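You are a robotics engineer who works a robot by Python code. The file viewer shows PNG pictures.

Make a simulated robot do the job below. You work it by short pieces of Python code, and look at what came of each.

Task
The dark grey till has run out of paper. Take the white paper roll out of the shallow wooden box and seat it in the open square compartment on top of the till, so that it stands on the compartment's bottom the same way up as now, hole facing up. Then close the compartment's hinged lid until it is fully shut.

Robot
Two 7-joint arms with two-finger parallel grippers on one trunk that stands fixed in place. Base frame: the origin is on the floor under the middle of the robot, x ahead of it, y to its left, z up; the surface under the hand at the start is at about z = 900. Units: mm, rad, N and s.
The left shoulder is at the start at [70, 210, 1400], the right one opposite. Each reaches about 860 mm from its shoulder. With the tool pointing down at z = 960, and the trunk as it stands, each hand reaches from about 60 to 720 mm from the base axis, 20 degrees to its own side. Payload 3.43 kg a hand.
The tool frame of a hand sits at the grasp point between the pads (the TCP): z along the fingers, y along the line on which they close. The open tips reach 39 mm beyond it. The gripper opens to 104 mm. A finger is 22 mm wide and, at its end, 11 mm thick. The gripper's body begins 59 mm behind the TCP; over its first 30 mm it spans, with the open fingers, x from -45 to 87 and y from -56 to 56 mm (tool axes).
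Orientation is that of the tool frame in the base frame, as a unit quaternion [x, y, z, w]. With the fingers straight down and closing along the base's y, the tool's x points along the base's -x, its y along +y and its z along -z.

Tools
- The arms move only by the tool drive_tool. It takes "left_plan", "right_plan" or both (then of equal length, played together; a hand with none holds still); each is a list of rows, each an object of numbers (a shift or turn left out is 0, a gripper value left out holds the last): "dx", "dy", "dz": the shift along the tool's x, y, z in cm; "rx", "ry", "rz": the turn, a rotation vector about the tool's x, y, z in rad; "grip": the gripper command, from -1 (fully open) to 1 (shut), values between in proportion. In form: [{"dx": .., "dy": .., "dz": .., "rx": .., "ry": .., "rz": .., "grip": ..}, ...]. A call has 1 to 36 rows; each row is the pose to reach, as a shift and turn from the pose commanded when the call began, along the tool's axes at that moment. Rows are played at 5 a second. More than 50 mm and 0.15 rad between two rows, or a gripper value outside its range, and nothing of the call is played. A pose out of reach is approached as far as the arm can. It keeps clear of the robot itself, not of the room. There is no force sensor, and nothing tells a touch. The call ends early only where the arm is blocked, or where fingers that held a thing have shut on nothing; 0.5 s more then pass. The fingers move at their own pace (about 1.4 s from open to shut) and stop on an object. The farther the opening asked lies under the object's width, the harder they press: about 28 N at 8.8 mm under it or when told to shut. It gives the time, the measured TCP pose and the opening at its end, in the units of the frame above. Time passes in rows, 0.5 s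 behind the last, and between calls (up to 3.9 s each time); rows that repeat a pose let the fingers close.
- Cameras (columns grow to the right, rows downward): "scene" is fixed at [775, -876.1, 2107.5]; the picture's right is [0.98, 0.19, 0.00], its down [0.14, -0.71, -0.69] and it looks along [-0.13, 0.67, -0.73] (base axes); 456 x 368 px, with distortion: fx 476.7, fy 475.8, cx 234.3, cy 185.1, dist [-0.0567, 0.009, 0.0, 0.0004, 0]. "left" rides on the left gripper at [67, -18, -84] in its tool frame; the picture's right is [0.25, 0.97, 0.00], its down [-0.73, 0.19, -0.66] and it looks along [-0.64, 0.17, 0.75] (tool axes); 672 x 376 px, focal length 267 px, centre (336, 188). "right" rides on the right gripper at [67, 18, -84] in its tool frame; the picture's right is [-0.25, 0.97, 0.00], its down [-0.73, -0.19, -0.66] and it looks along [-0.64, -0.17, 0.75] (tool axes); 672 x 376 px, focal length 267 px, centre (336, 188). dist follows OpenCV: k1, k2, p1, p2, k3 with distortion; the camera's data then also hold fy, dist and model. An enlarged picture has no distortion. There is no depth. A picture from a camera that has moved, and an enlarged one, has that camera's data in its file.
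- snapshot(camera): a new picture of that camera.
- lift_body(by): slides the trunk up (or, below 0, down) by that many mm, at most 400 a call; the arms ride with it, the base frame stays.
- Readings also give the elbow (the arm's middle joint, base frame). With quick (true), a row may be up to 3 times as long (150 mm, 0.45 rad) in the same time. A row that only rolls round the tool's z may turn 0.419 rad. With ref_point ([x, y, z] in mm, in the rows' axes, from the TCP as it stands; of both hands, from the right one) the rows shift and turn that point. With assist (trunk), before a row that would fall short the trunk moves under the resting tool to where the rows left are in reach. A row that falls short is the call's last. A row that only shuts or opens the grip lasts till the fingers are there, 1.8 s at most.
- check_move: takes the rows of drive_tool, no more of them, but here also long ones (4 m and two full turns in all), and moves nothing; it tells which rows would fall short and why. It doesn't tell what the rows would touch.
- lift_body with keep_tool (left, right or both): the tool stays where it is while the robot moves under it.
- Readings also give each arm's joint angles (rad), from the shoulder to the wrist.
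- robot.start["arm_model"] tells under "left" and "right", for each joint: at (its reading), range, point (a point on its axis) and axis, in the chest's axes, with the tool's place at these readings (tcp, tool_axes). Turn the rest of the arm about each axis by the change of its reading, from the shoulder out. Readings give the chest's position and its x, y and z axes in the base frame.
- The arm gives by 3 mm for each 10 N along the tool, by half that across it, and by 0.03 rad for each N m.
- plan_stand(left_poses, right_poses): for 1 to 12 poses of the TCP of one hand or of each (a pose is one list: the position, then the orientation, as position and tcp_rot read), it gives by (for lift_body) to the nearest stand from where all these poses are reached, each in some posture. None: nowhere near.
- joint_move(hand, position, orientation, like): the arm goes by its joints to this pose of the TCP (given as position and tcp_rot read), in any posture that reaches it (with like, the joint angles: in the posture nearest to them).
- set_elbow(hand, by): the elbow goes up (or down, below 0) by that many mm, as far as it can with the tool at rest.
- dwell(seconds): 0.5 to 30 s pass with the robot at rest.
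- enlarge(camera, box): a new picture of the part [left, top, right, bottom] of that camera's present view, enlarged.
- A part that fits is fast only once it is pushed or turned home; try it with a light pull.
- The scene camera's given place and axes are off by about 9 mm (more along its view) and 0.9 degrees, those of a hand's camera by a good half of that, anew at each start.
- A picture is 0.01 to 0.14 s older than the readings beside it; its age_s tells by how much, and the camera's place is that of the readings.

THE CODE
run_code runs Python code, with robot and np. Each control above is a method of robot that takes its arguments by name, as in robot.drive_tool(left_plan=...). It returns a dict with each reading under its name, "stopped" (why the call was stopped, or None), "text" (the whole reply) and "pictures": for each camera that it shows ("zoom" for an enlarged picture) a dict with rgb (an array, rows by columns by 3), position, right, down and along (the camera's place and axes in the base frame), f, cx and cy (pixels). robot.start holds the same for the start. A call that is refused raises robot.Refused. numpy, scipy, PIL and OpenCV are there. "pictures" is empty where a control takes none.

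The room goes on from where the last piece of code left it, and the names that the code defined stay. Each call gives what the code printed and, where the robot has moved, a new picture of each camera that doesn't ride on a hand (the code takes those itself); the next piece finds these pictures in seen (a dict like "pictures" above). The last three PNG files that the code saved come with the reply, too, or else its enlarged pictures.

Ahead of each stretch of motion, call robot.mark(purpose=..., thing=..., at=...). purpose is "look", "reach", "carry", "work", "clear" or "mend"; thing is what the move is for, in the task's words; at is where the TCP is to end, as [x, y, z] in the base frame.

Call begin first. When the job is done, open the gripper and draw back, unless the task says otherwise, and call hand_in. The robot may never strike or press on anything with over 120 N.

Request:
begin()

```text
The code runs in /workdir/runs/start0.
time_s: 0.0
left_position: [443.5, 45.8, 1456.7]
left_tcp_rot: [0.0, 1.0, 0.001, -0.001]
left_finger_gap: 104.1
left_joint angles: [2.553, 0.136, -1.934, 1.534, -1.461, 0.97, 2.836]
left_elbow: [276.6, 228.4, 1689.2]
right_position: [442.3, -355.4, 1438.8]
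right_tcp_rot: [0.001, 1.0, 0.001, 0.001]
right_finger_gap: 104.2
right_joint angles: [-0.346, 2.555, 0.555, 1.634, -1.463, 0.894, 2.149]
right_elbow: [197.0, -394.6, 1677.7]
trunk travel left (down, up): [-895.0, 45.0]
chest position: [4.8, -1.8, 1398.2]
chest axes: [[1.0, 0.0, -0.0034], [0.0, 1.0, 0.0012], [0.0034, -0.0012, 1.0]]
at 0 s; pictures: scene
```

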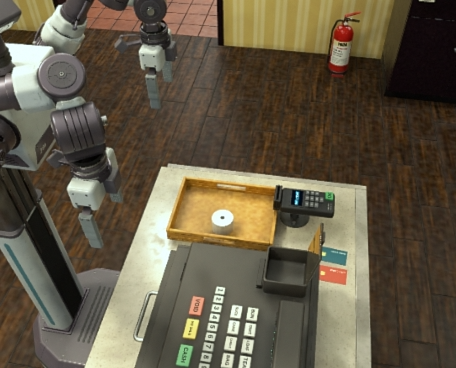

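```python
from PIL import Image
import cv2
print(robot.start.keys())
print(robot.start['text'])
print(robot.start['arm_model'])
def save(p,name,scale=1):
    im=Image.fromarray(np.asarray(p['rgb']).astype(np.uint8))
    if scale!=1: im=im.resize((int(im.width*scale),int(im.height*scale)),Image.LANCZOS)
    im.save(name)
def info(p):
    return {k:v for k,v in p.items() if k!='rgb'}
S0=robot.start['pictures']['scene']; print(info(S0))
L0=robot.snapshot(camera='left')['pictures']['left']
R0=robot.snapshot(camera='right')['pictures']['right']
print(info(L0));print(info(R0))
Z0=robot.enlarge(camera='scene',box=[150,160,380,330])['pictures']['zoom']
print(info(Z0),Z0['rgb'].shape)
save(L0,'L0.png',1.5);save(R0,'R0.png',1.5);save(Z0,'Z0.png')
```

```text
dict_keys(['stopped', 'text', 'time_s', 'left_position', 'left_tcp_rot', 'left_finger_gap', 'left_joint angles', 'left_elbow', 'right_position', 'right_tcp_rot', 'right_finger_gap', 'right_joint angles', 'right_elbow', 'trunk travel left (down, up)', 'chest position', 'chest axes', 'pictures', 'arm_model'])
time_s: 0.0
left_position: [443.5, 45.8, 1456.7]
left_tcp_rot: [0.0, 1.0, 0.001, -0.001]
left_finger_gap: 104.1
left_joint angles: [2.553, 0.136, -1.934, 1.534, -1.461, 0.97, 2.836]
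left_elbow: [276.6, 228.4, 1689.2]
right_position: [442.3, -355.4, 1438.8]
right_tcp_rot: [0.001, 1.0, 0.001, 0.001]
right_finger_gap: 104.2
right_joint angles: [-0.346, 2.555, 0.555, 1.634, -1.463, 0.894, 2.149]
right_elbow: [197.0, -394.6, 1677.7]
trunk travel left (down, up): [-895.0, 45.0]
chest position: [4.8, -1.8, 1398.2]
chest axes: [[1.0, 0.0, -0.0034], [0.0, 1.0, 0.0012], [0.0034, -0.0012, 1.0]]
{'left': {'at': [2.55324, 0.13648, -1.93348, 1.53414, -1.46084, 0.9711, 2.83599], 'range': [[-1.15192, 2.96706], [-0.40143, 2.56563], [-2.56563, 2.56563], [0.03491, 2.51327], [-1.46608, 1.46608], [-2.00713, 2.00713], [-3.00197, 3.00197]], 'point': [[65.3, 140.6, 0.3], [65.3, 211.3, 0.2], [123.6, 225.9, 88.2], [270.7, 231.8, 290.8], [372.9, 31.6, 302.8], [432.8, 50.3, 260.4], [433.2, 50.2, 205.4]], 'axis': [[0.0, -1.0, 0.0012], [-0.8337, 0.0007, 0.5523], [-0.5471, -0.137, -0.8258], [0.7528, 0.3508, -0.557], [-0.5333, -0.1709, -0.8285], [-0.3008, 0.9537, -0.0031], [-0.006, 0.0013, 1.0]], 'slides': [False, False, False, False, False, False, False], 'tcp': [434.0, 50.1, 60.9], 'tool_axes': [[-1.0, 0.0, -0.006], [0.0, 1.0, -0.0013], [0.006, -0.0013, -1.0]]}, 'right': {'at': [-0.34592, 2.55446, 0.55501, 1.6345, -1.46276, 0.89378, 2.1485], 'range': [[-1.15192, 2.96706], [-0.40143, 2.56563], [-2.56563, 2.56563], [0.03491, 2.51327], [-1.46608, 1.46608], [-2.00713, 2.00713], [-3.00197, 3.00197]], 'point': [[65.3, -137.1, 0.6], [65.3, -207.8, 0.7], [95.1, -266.7, 84.3], [191.8, -390.9, 279.1], [398.2, -301.2, 289.2], [430.8, -350.7, 242.1], [431.2, -350.7, 187.1]], 'axis': [[0.0, -1.0, 0.0012], [-0.9419, 0.0004, 0.3359], [0.2796, -0.553, 0.7848], [-0.3381, 0.7084, 0.6196], [0.3362, -0.524, 0.7826], [0.8374, 0.5465, 0.0061], [0.0078, -0.0008, -1.0]], 'slides': [False, False, False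, False, False, False, False], 'tcp': [432.4, -350.9, 42.6], 'tool_axes': [[-1.0, -0.0005, -0.0078], [-0.0005, 1.0, -0.0008], [0.0078, -0.0008, -1.0]]}}
{'position': array([ 775. , -876.1, 2107.5]), 'right': array([0.9809, 0.1945, 0.    ]), 'down': array([ 0.1414, -0.7131, -0.6866]), 'along': array([-0.1335,  0.6735, -0.727 ]), 'f': 476.7, 'cx': 234.3, 'cy': 185.1, 'fy': 475.8, 'dist': array([-0.0567,  0.009 ,  0.    ,  0.0004,  0.    ]), 'model': 'radial', 'age_s': 0.032}
{'position': array([ 377.1,   30.3, 1541.3]), 'right': array([-0.2532,  0.9674,  0.0015]), 'down': array([0.7292, 0.1898, 0.6575]), 'along': array([ 0.6358,  0.1675, -0.7535]), 'f': 266.7, 'cx': 336.0, 'cy': 188.0, 'age_s': 0.035}
{'position': array([ 374.6, -336.1, 1522.3]), 'right': array([0.2504, 0.9681, 0.0018]), 'down': array([ 0.729 , -0.1897,  0.6577]), 'along': array([ 0.6371, -0.1633, -0.7533]), 'f': 266.7, 'cx': 336.0, 'cy': 188.0, 'age_s': 0.024}
{'position': array([ 775. , -876.1, 2107.5]), 'right': array([0.9809, 0.1945, 0.    ]), 'down': array([ 0.1414, -0.7131, -0.6866]), 'along': array([-0.1335,  0.6735, -0.727 ]), 'f': 936.7, 'cx': 166.8, 'cy': 66.9, 'age_s': 0.032} (373, 456, 3)
at 0 s; pictures: L0.png, R0.png, Z0.png
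```

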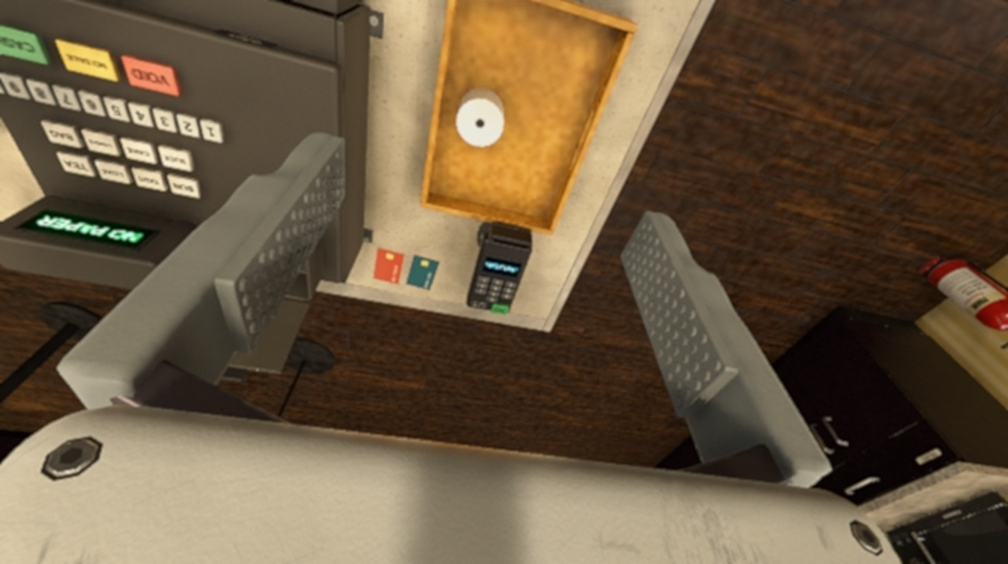

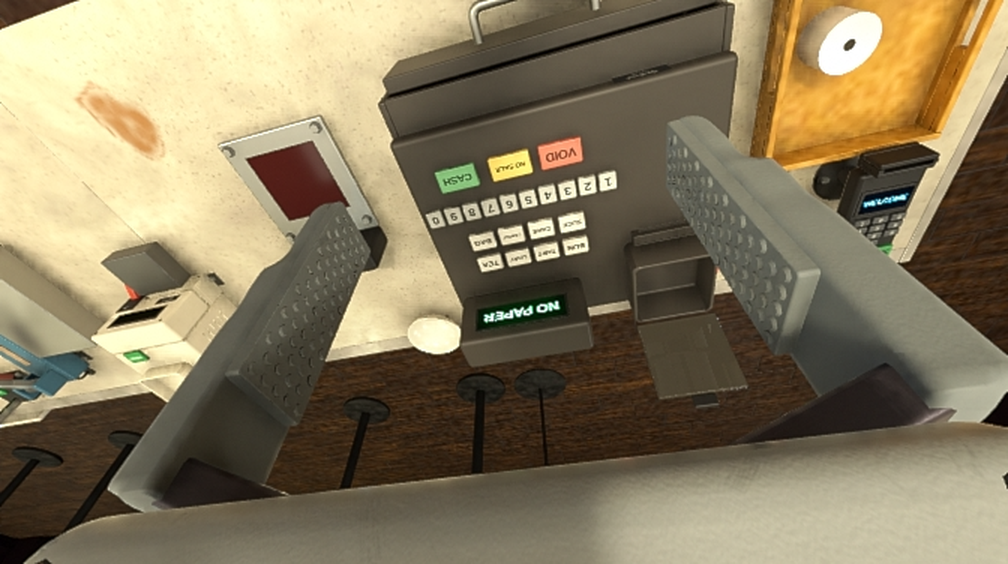

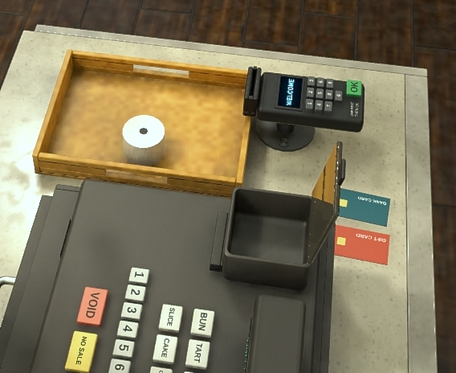

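```python
Zs=robot.enlarge(camera='scene',box=[250,215,335,305])['pictures']['zoom']
Zr=robot.enlarge(camera='right',box=[400,140,520,280])['pictures']['zoom']
Zs2=robot.enlarge(camera='scene',box=[185,185,261,247])['pictures']['zoom']
for z in (Zs,Zr,Zs2): print(info(z),z['rgb'].shape)
save(Zs,'Zs.png',2);save(Zr,'Zr.png',1.5);save(Zs2,'Zs2.png',2)
```

```text
{'position': array([ 775. , -876.1, 2107.5]), 'right': array([0.9809, 0.1945, 0.    ]), 'down': array([ 0.1414, -0.7131, -0.6866]), 'along': array([-0.1335,  0.6735, -0.727 ]), 'f': 1954.6, 'cx': -11.9, 'cy': -123.1, 'age_s': 0.032} (373, 456, 3)
{'position': array([ 374.6, -336.1, 1522.3]), 'right': array([0.2504, 0.9681, 0.0018]), 'down': array([ 0.729 , -0.1897,  0.6577]), 'along': array([ 0.6371, -0.1633, -0.7533]), 'f': 716.3, 'cx': 3.0, 'cy': 128.9, 'age_s': 0.024} (376, 672, 3)
{'position': array([ 775. , -876.1, 2107.5]), 'right': array([0.9809, 0.1945, 0.    ]), 'down': array([ 0.1414, -0.7131, -0.6866]), 'along': array([-0.1335,  0.6735, -0.727 ]), 'f': 2855.0, 'cx': 295.7, 'cy': 0.4, 'age_s': 0.032} (373, 456, 3)
at 0 s; pictures: Zs.png, Zr.png, Zs2.png
```

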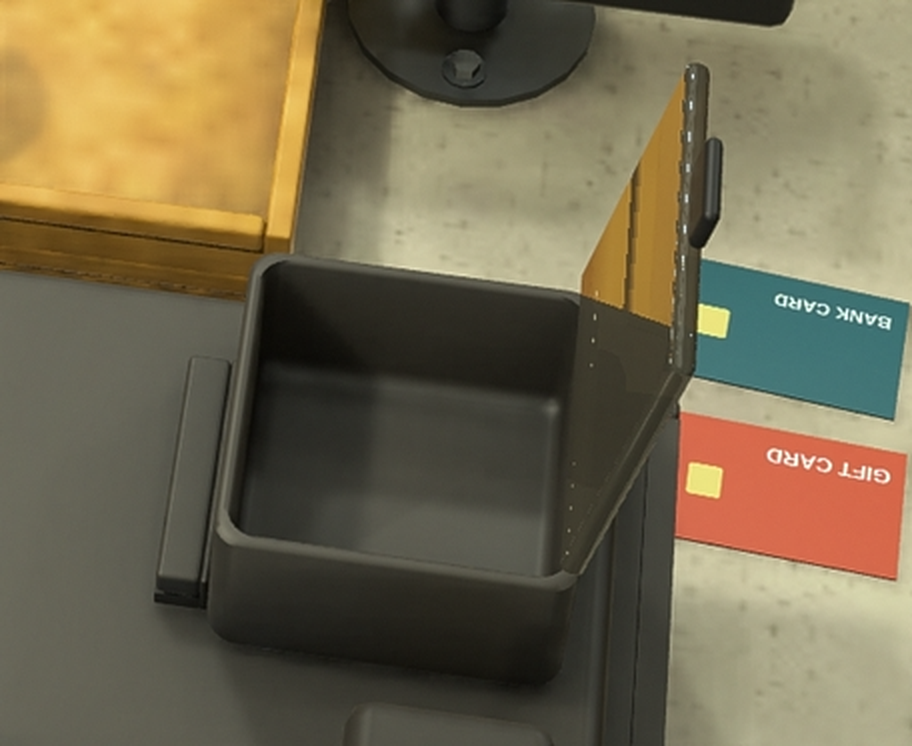

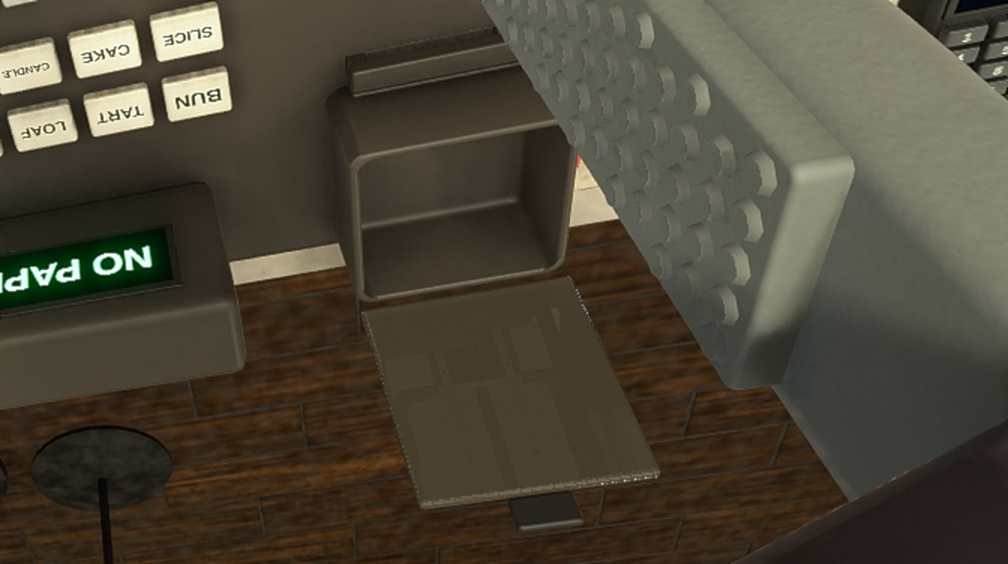

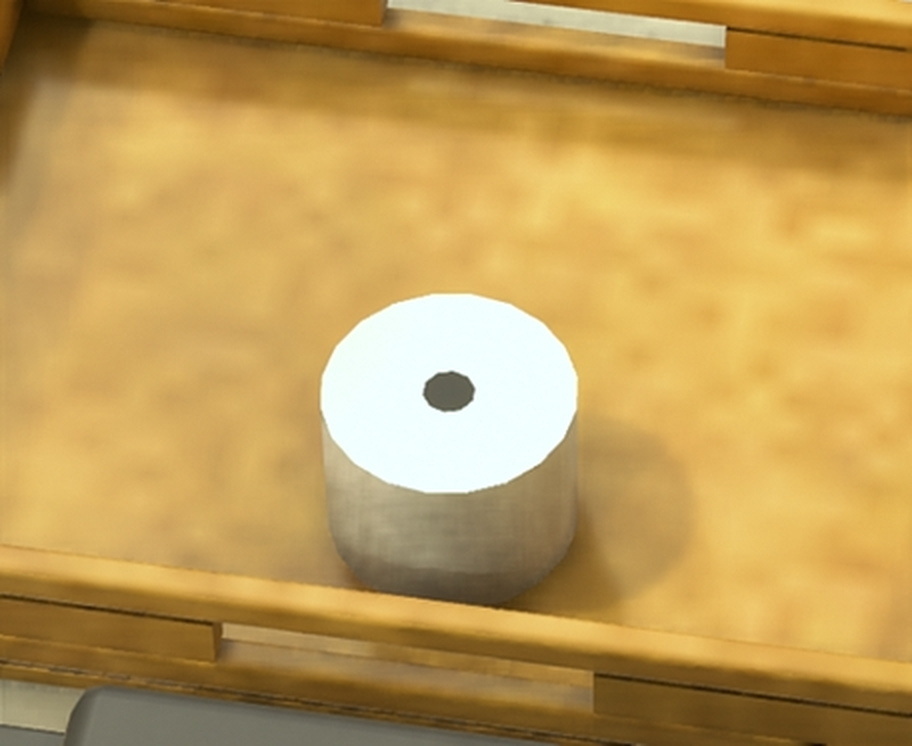

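```python
Zl=robot.enlarge(camera='left',box=[260,0,440,170])['pictures']['zoom']
Zr2=robot.enlarge(camera='right',box=[490,0,672,130])['pictures']['zoom']
Zl2=robot.enlarge(camera='left',box=[130,140,330,270])['pictures']['zoom']
for z in (Zl,Zr2,Zl2): print(info(z),z['rgb'].shape)
save(Zl,'Zl.png',2);save(Zr2,'Zr2.png',2);save(Zl2,'Zl2.png',2)
def ray(p,u,v,s=1):
    u=(u+0.5)/s-0.5; v=(v+0.5)/s-0.5
    fy=p.get('fy',p['f'])
    x=(u-p['cx'])/p['f']; y=(v-p['cy'])/fy
    if 'dist' in p:
        K=np.array([[p['f'],0,p['cx']],[0,fy,p['cy']],[0,0,1]])
        x,y=cv2.undistortPoints(np.array([[[u,v]]],float),K,np.array(p['dist'],float))[0,0]
    d=x*np.array(p['right'])+y*np.array(p['down'])+np.array(p['along'])
    return np.array(p['position'],float),d/np.linalg.norm(d)
def tri(*rs):
    A=np.zeros((3,3));b=np.zeros(3)
    for o,d in rs:
        M=np.eye(3)-np.outer(d,d);A+=M;b+=M@o
    X=np.linalg.solve(A,b)
    return X.round(1),[round(float(np.linalg.norm(np.cross(X-o,d))),1) for o,d in rs]
def onz(r,z):
    o,d=r; return (o+d*(z-o[2])/d[2]).round(1)
def proj(p,X,s=1):
    q=np.array(X,float)-p['position']
    x=q@p['right']/(q@p['along']);y=q@p['down']/(q@p['along'])
    if 'dist' in p:
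        k1,k2,p1,p2,k3=p['dist'];r2=x*x+y*y;c=1+k1*r2+k2*r2*r2
        x,y=x*c+2*p1*x*y+p2*(r2+2*x*x),y*c+p1*(r2+2*y*y)+2*p2*x*y
    return np.array([(x*p['f']+p['cx']+.5)*s-.5,(y*p.get('fy',p['f'])+p['cy']+.5)*s-.5])
print('roll hole',tri(ray(Zs2,449,391,2),ray(L0,480,123,1.5),ray(R0,849.5,45,1.5)))
print('lid tip right',tri(ray(Zs,685,372,2),ray(Zr,421,505,1.5)))
print('lid tip left',tri(ray(Zs,695,66,2),ray(Zr,659,474,1.5)))
print('rim near right',tri(ray(Zs,220,536,2),ray(Zr,353,159,1.5)))
print('rim far right',tri(ray(Zs,570,584,2),ray(Zr,360,301,1.5)))
```

```text
{'position': array([ 377.1,   30.3, 1541.3]), 'right': array([-0.2532,  0.9674,  0.0015]), 'down': array([0.7292, 0.1898, 0.6575]), 'along': array([ 0.6358,  0.1675, -0.7535]), 'f': 589.9, 'cx': 305.0, 'cy': 415.8, 'age_s': 0.035} (376, 672, 3)
{'position': array([ 374.6, -336.1, 1522.3]), 'right': array([0.2504, 0.9681, 0.0018]), 'down': array([ 0.729 , -0.1897,  0.6577]), 'along': array([ 0.6371, -0.1633, -0.7533]), 'f': 771.4, 'cx': -299.8, 'cy': 543.8, 'age_s': 0.024} (376, 672, 3)
{'position': array([ 377.1,   30.3, 1541.3]), 'right': array([-0.2532,  0.9674,  0.0015]), 'down': array([0.7292, 0.1898, 0.6575]), 'along': array([ 0.6358,  0.1675, -0.7535]), 'f': 771.4, 'cx': 642.6, 'cy': 138.8, 'age_s': 0.035} (376, 672, 3)
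roll hole (array([569.8,  39.7, 977.2]), [14.7, 11.7, 5.7])
lid tip right (array([ 844. , -258.6, 1242.9]), [0.5, 0.5])
lid tip left (array([ 838.9, -157.8, 1247.1]), [0.2, 0.2])
rim near right (array([ 725.8, -258.7, 1129. ]), [2.4, 2.4])
rim far right (array([ 826. , -258. , 1130.7]), [0.6, 0.6])
at 0 s; pictures: Zl.png, Zr2.png, Zl2.png
```

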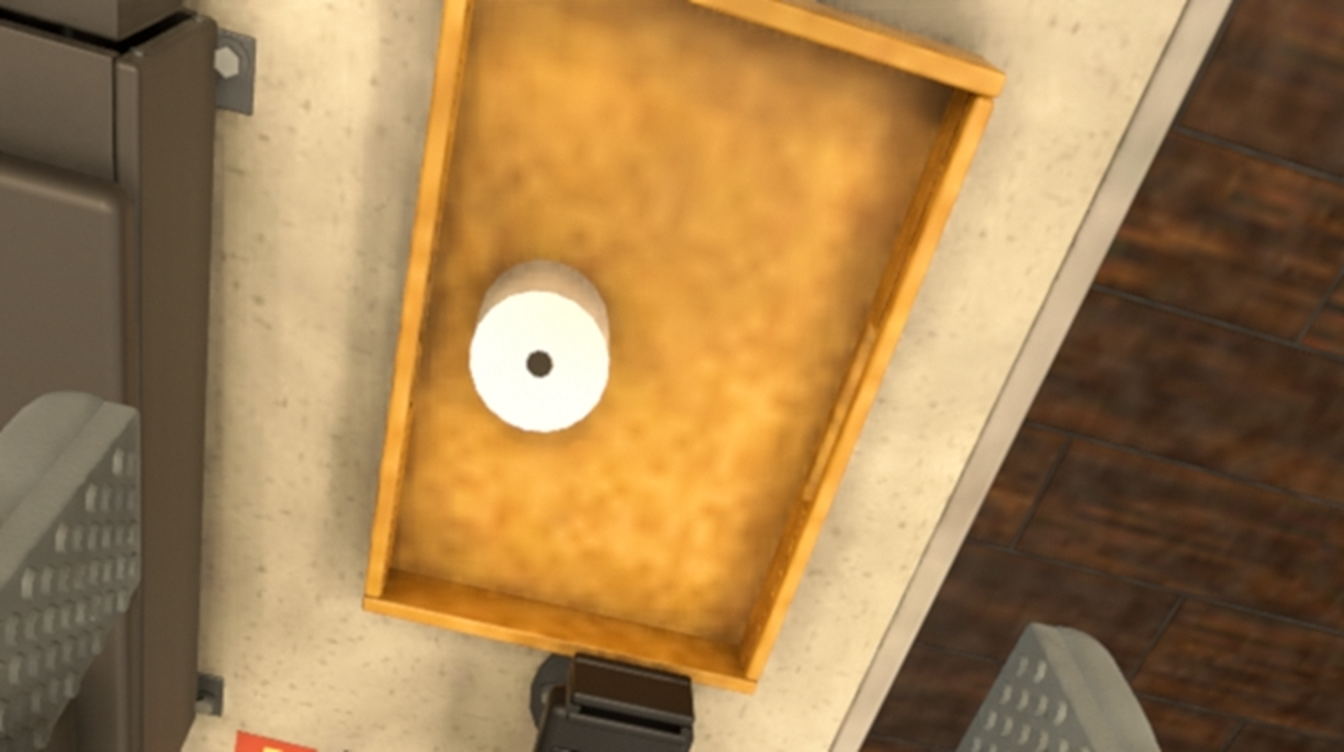

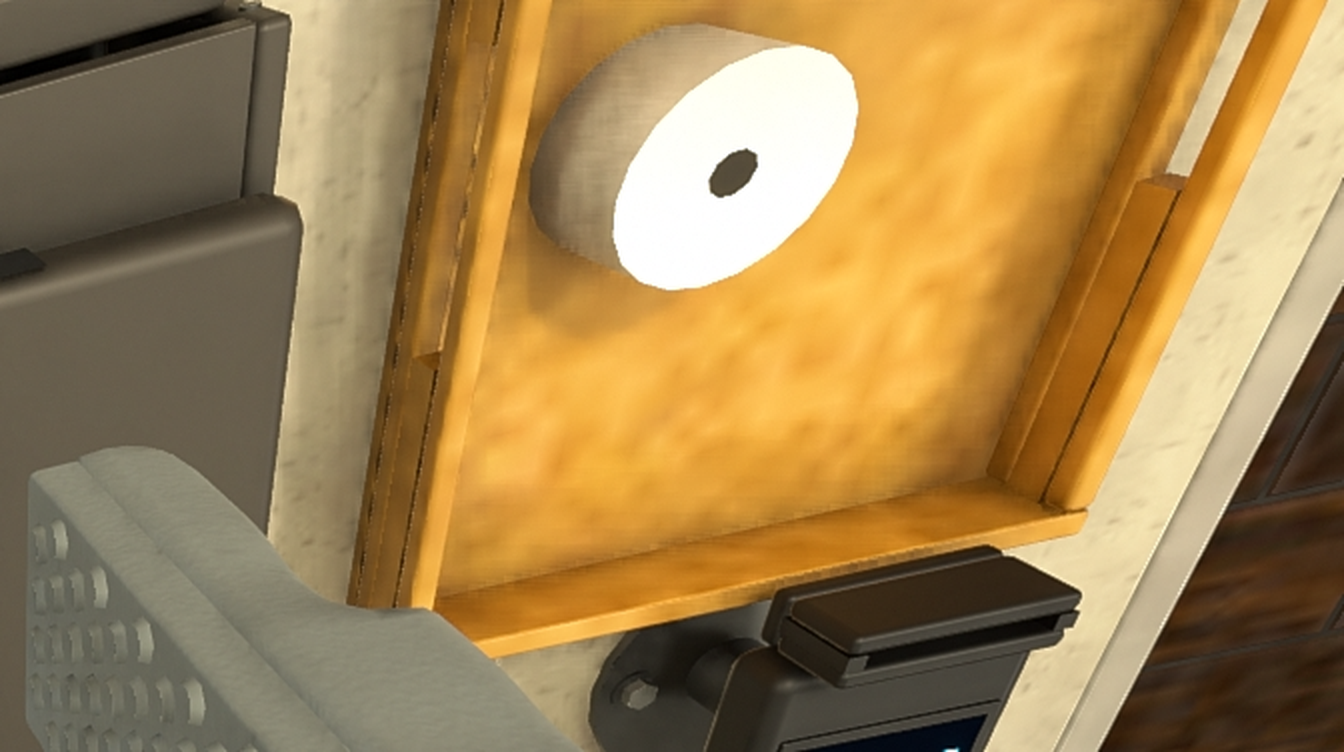

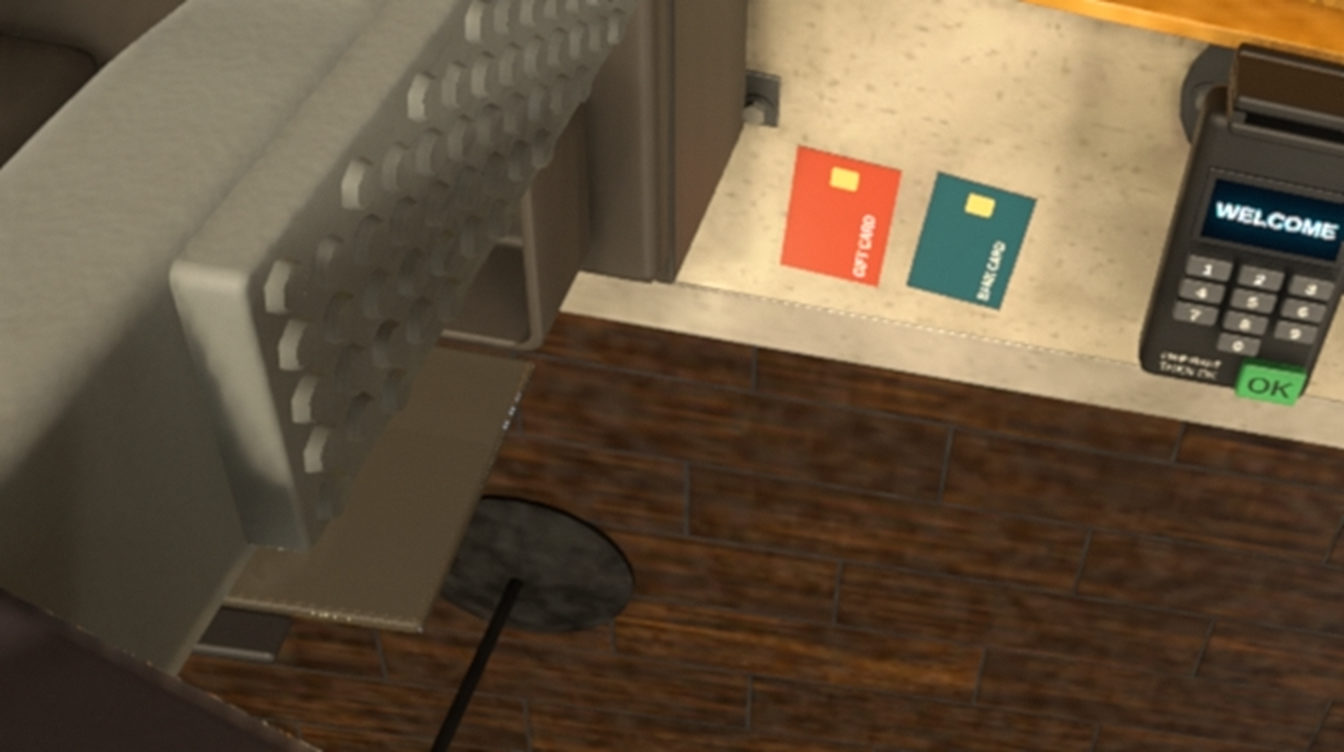

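```python
Zs3=robot.enlarge(camera='scene',box=[160,275,275,368])['pictures']['zoom']
Zl3=robot.enlarge(camera='left',box=[0,10,230,140])['pictures']['zoom']
Zr3=robot.enlarge(camera='right',box=[260,80,450,186])['pictures']['zoom']
save(Zs3,'a.png',2);save(Zl3,'b.png',2);save(Zr3,'c.png',2)
```

```text
at 0 s; pictures: a.png, b.png, c.png
```

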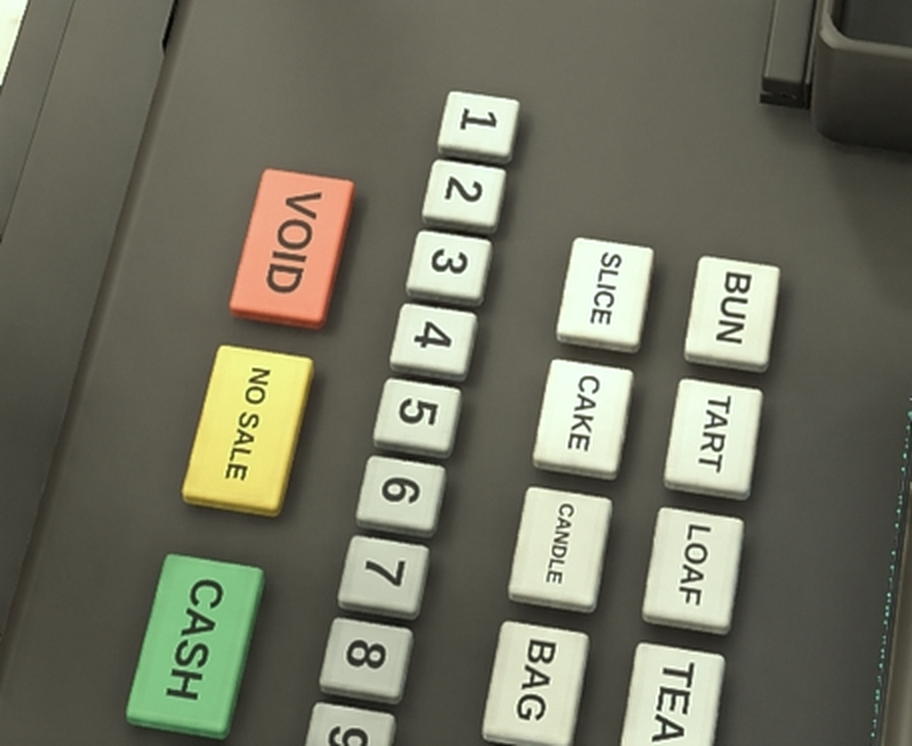

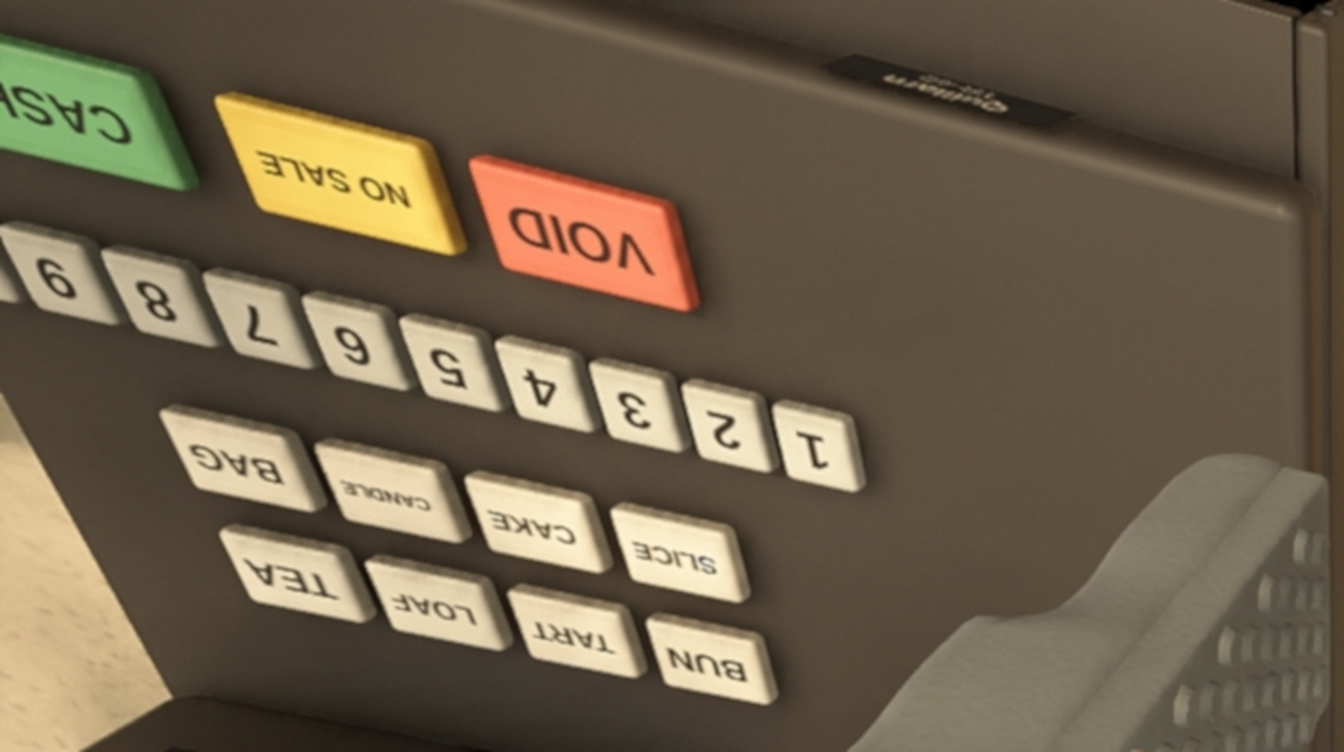

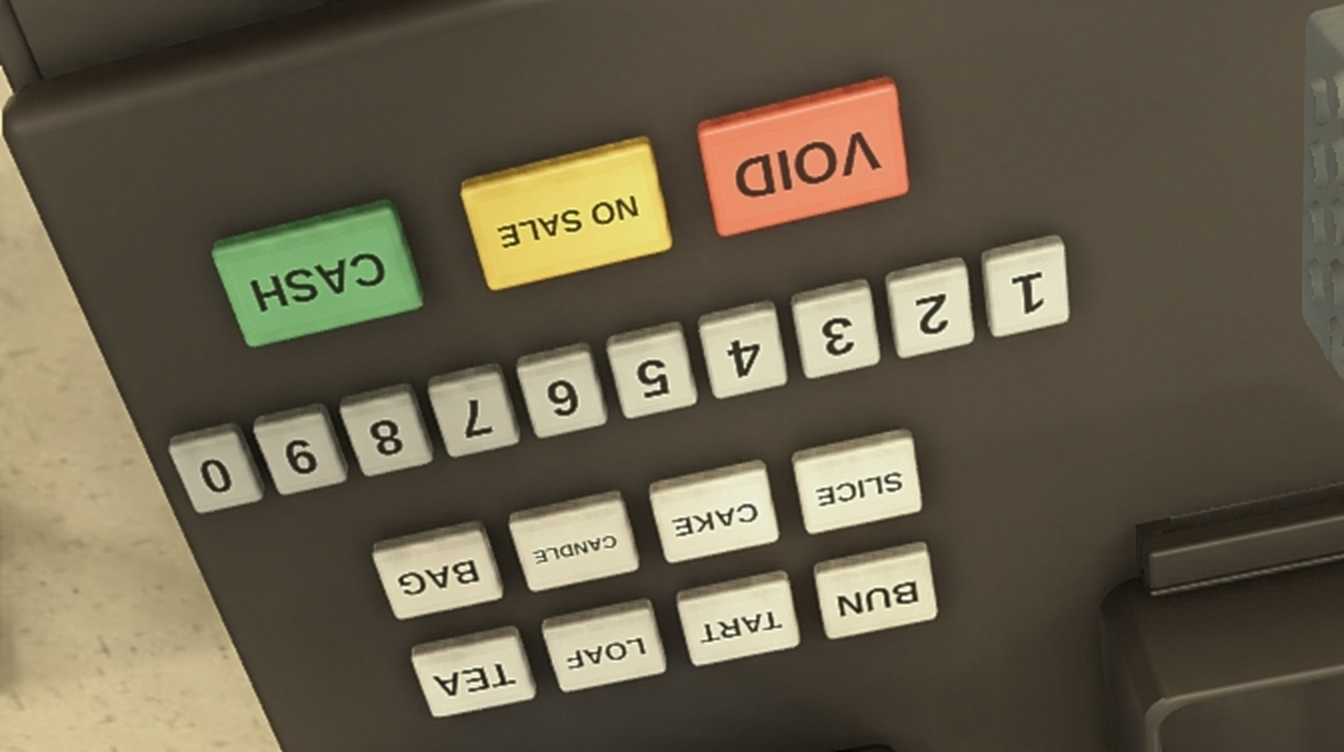

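```python
F1=robot.enlarge(camera='right',box=[60,125,300,345])['pictures']['zoom']
F2=robot.enlarge(camera='right',box=[420,65,672,285])['pictures']['zoom']
save(F1,'a.png',2);save(F2,'b.png',2)
Zs4=robot.enlarge(camera='scene',box=[40,140,160,255])['pictures']['zoom']
save(Zs4,'c.png',2)
print(proj(Zs4,[442.3,-355.4,1438.8],2),proj(Zs4,[442.3,-355.4-52,1399.8],2),proj(Zs4,[442.3,-355.4+52,1399.8],2))
```

```text
[544.18948868 433.41060948] [502.98100458 657.17104124] [629.1004089  390.67689272]
at 0 s; pictures: a.png, b.png, c.png
```

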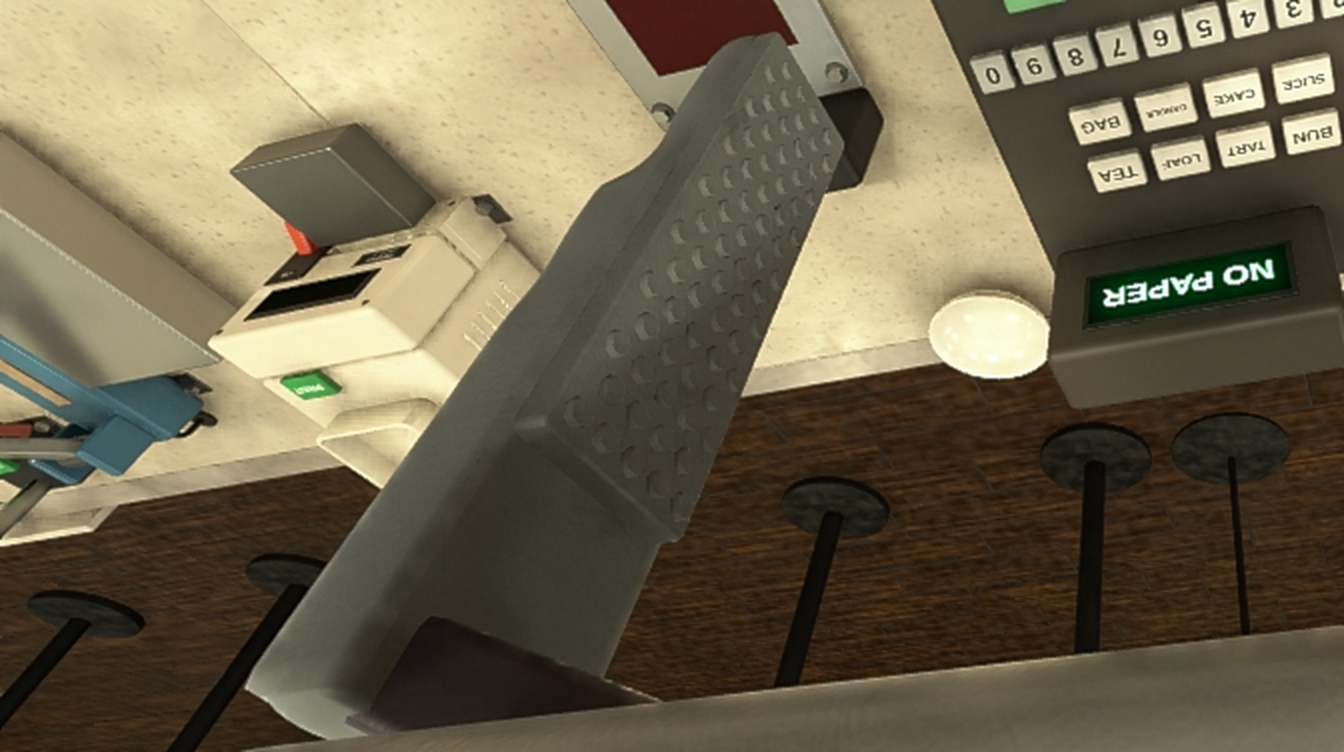

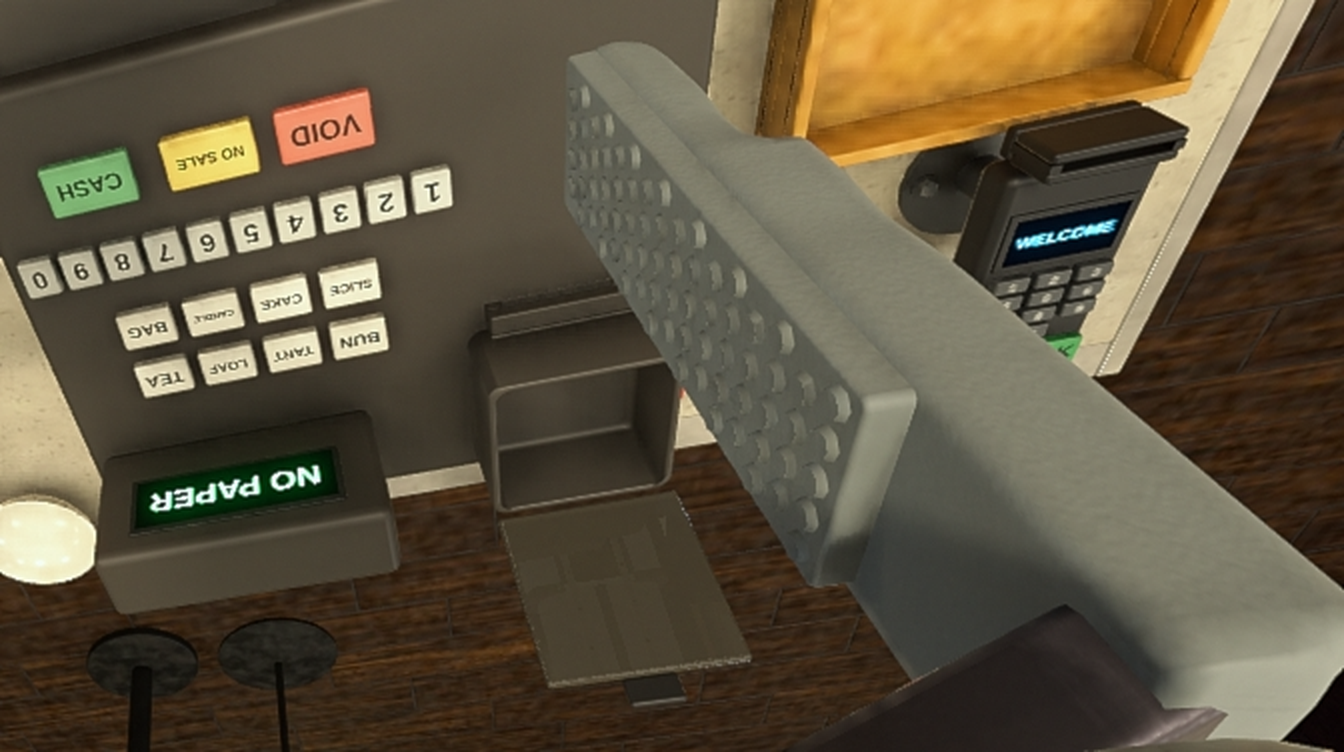

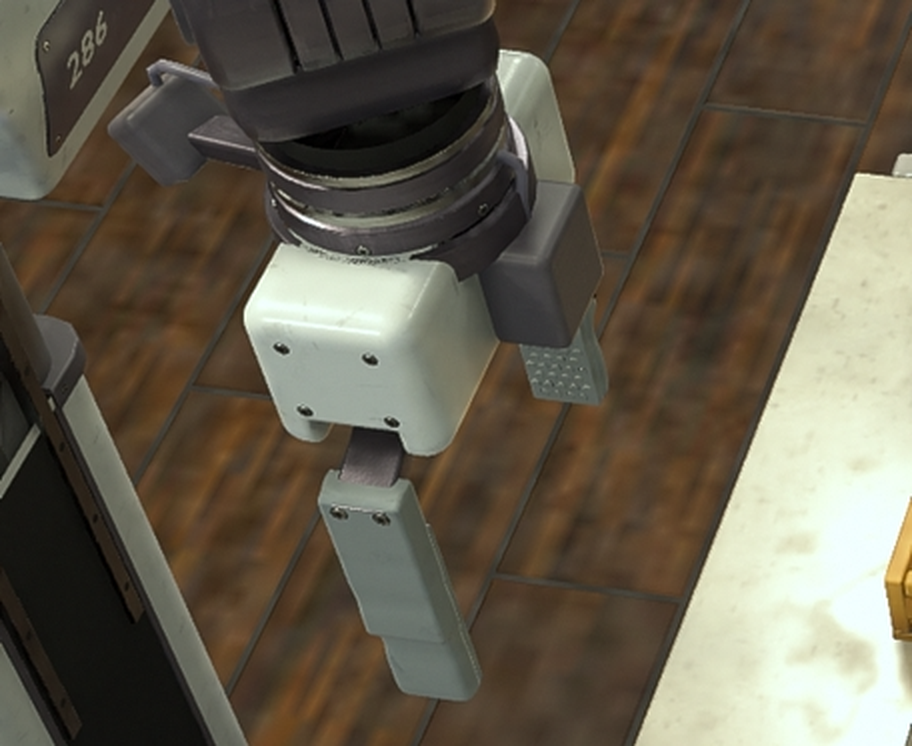

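```python
from scipy.spatial.transform import Rotation as Rot
from scipy.optimize import least_squares
st=robot.start
TR0=(np.array(st['right_position']),Rot.from_quat(st['right_tcp_rot']).as_matrix())
TL0=(np.array(st['left_position']),Rot.from_quat(st['left_tcp_rot']).as_matrix())
def totool(r,T): return T[1].T@(r[0]-T[0]),T[1].T@r[1]
def onax(r,i,v):
    o,d=r; return (o+d*(v-o[i])/d[i]).round(1)
for u in [(778,32),(845,148),(545,418),(682,540)]: print(onax(totool(ray(F1,*u,2),TR0),1,-52))
for u in [(568,58),(567,205),(866,398),(812,586)]: print(onax(totool(ray(F2,*u,2),TR0),1,52))
print('profile')
for u in [(568,58),(598,48),(640,43),(668,58),(740,132),(805,140),(880,222),(1340,592),(915,397)]: print(onax(totool(ray(F2,*u,2),TR0),0,11))
G1=robot.enlarge(camera='left',box=[30,75,280,285])['pictures']['zoom']
G2=robot.enlarge(camera='left',box=[370,125,610,335])['pictures']['zoom']
save(G1,'a.png',2);save(G2,'b.png',2)
Zs5=robot.enlarge(camera='scene',box=[105,30,200,115])['pictures']['zoom']
save(Zs5,'c.png',2)
```

```text
[ 14.4 -52.   38. ]
[ -7.7 -52.   37.6]
[ 14.2 -52.  -32.4]
[ -7.9 -52.  -32.5]
[19.9 52.  24.8]
[ 0.6 52.  24.5]
[ 20.3  52.  -38.1]
[  0.7  52.  -38.2]
profile
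[11.  58.1 45.1]
[11.  62.4 46. ]
[11.  67.4 44.3]
[11.  68.6 37.7]
[11.  67.8 15. ]
[11.  72.4 10.3]
[11.  70.9 -7. ]
[ 11.   72.4 -50.7]
[ 11.   61.5 -29.9]
at 0 s; pictures: a.png, b.png, c.png
```

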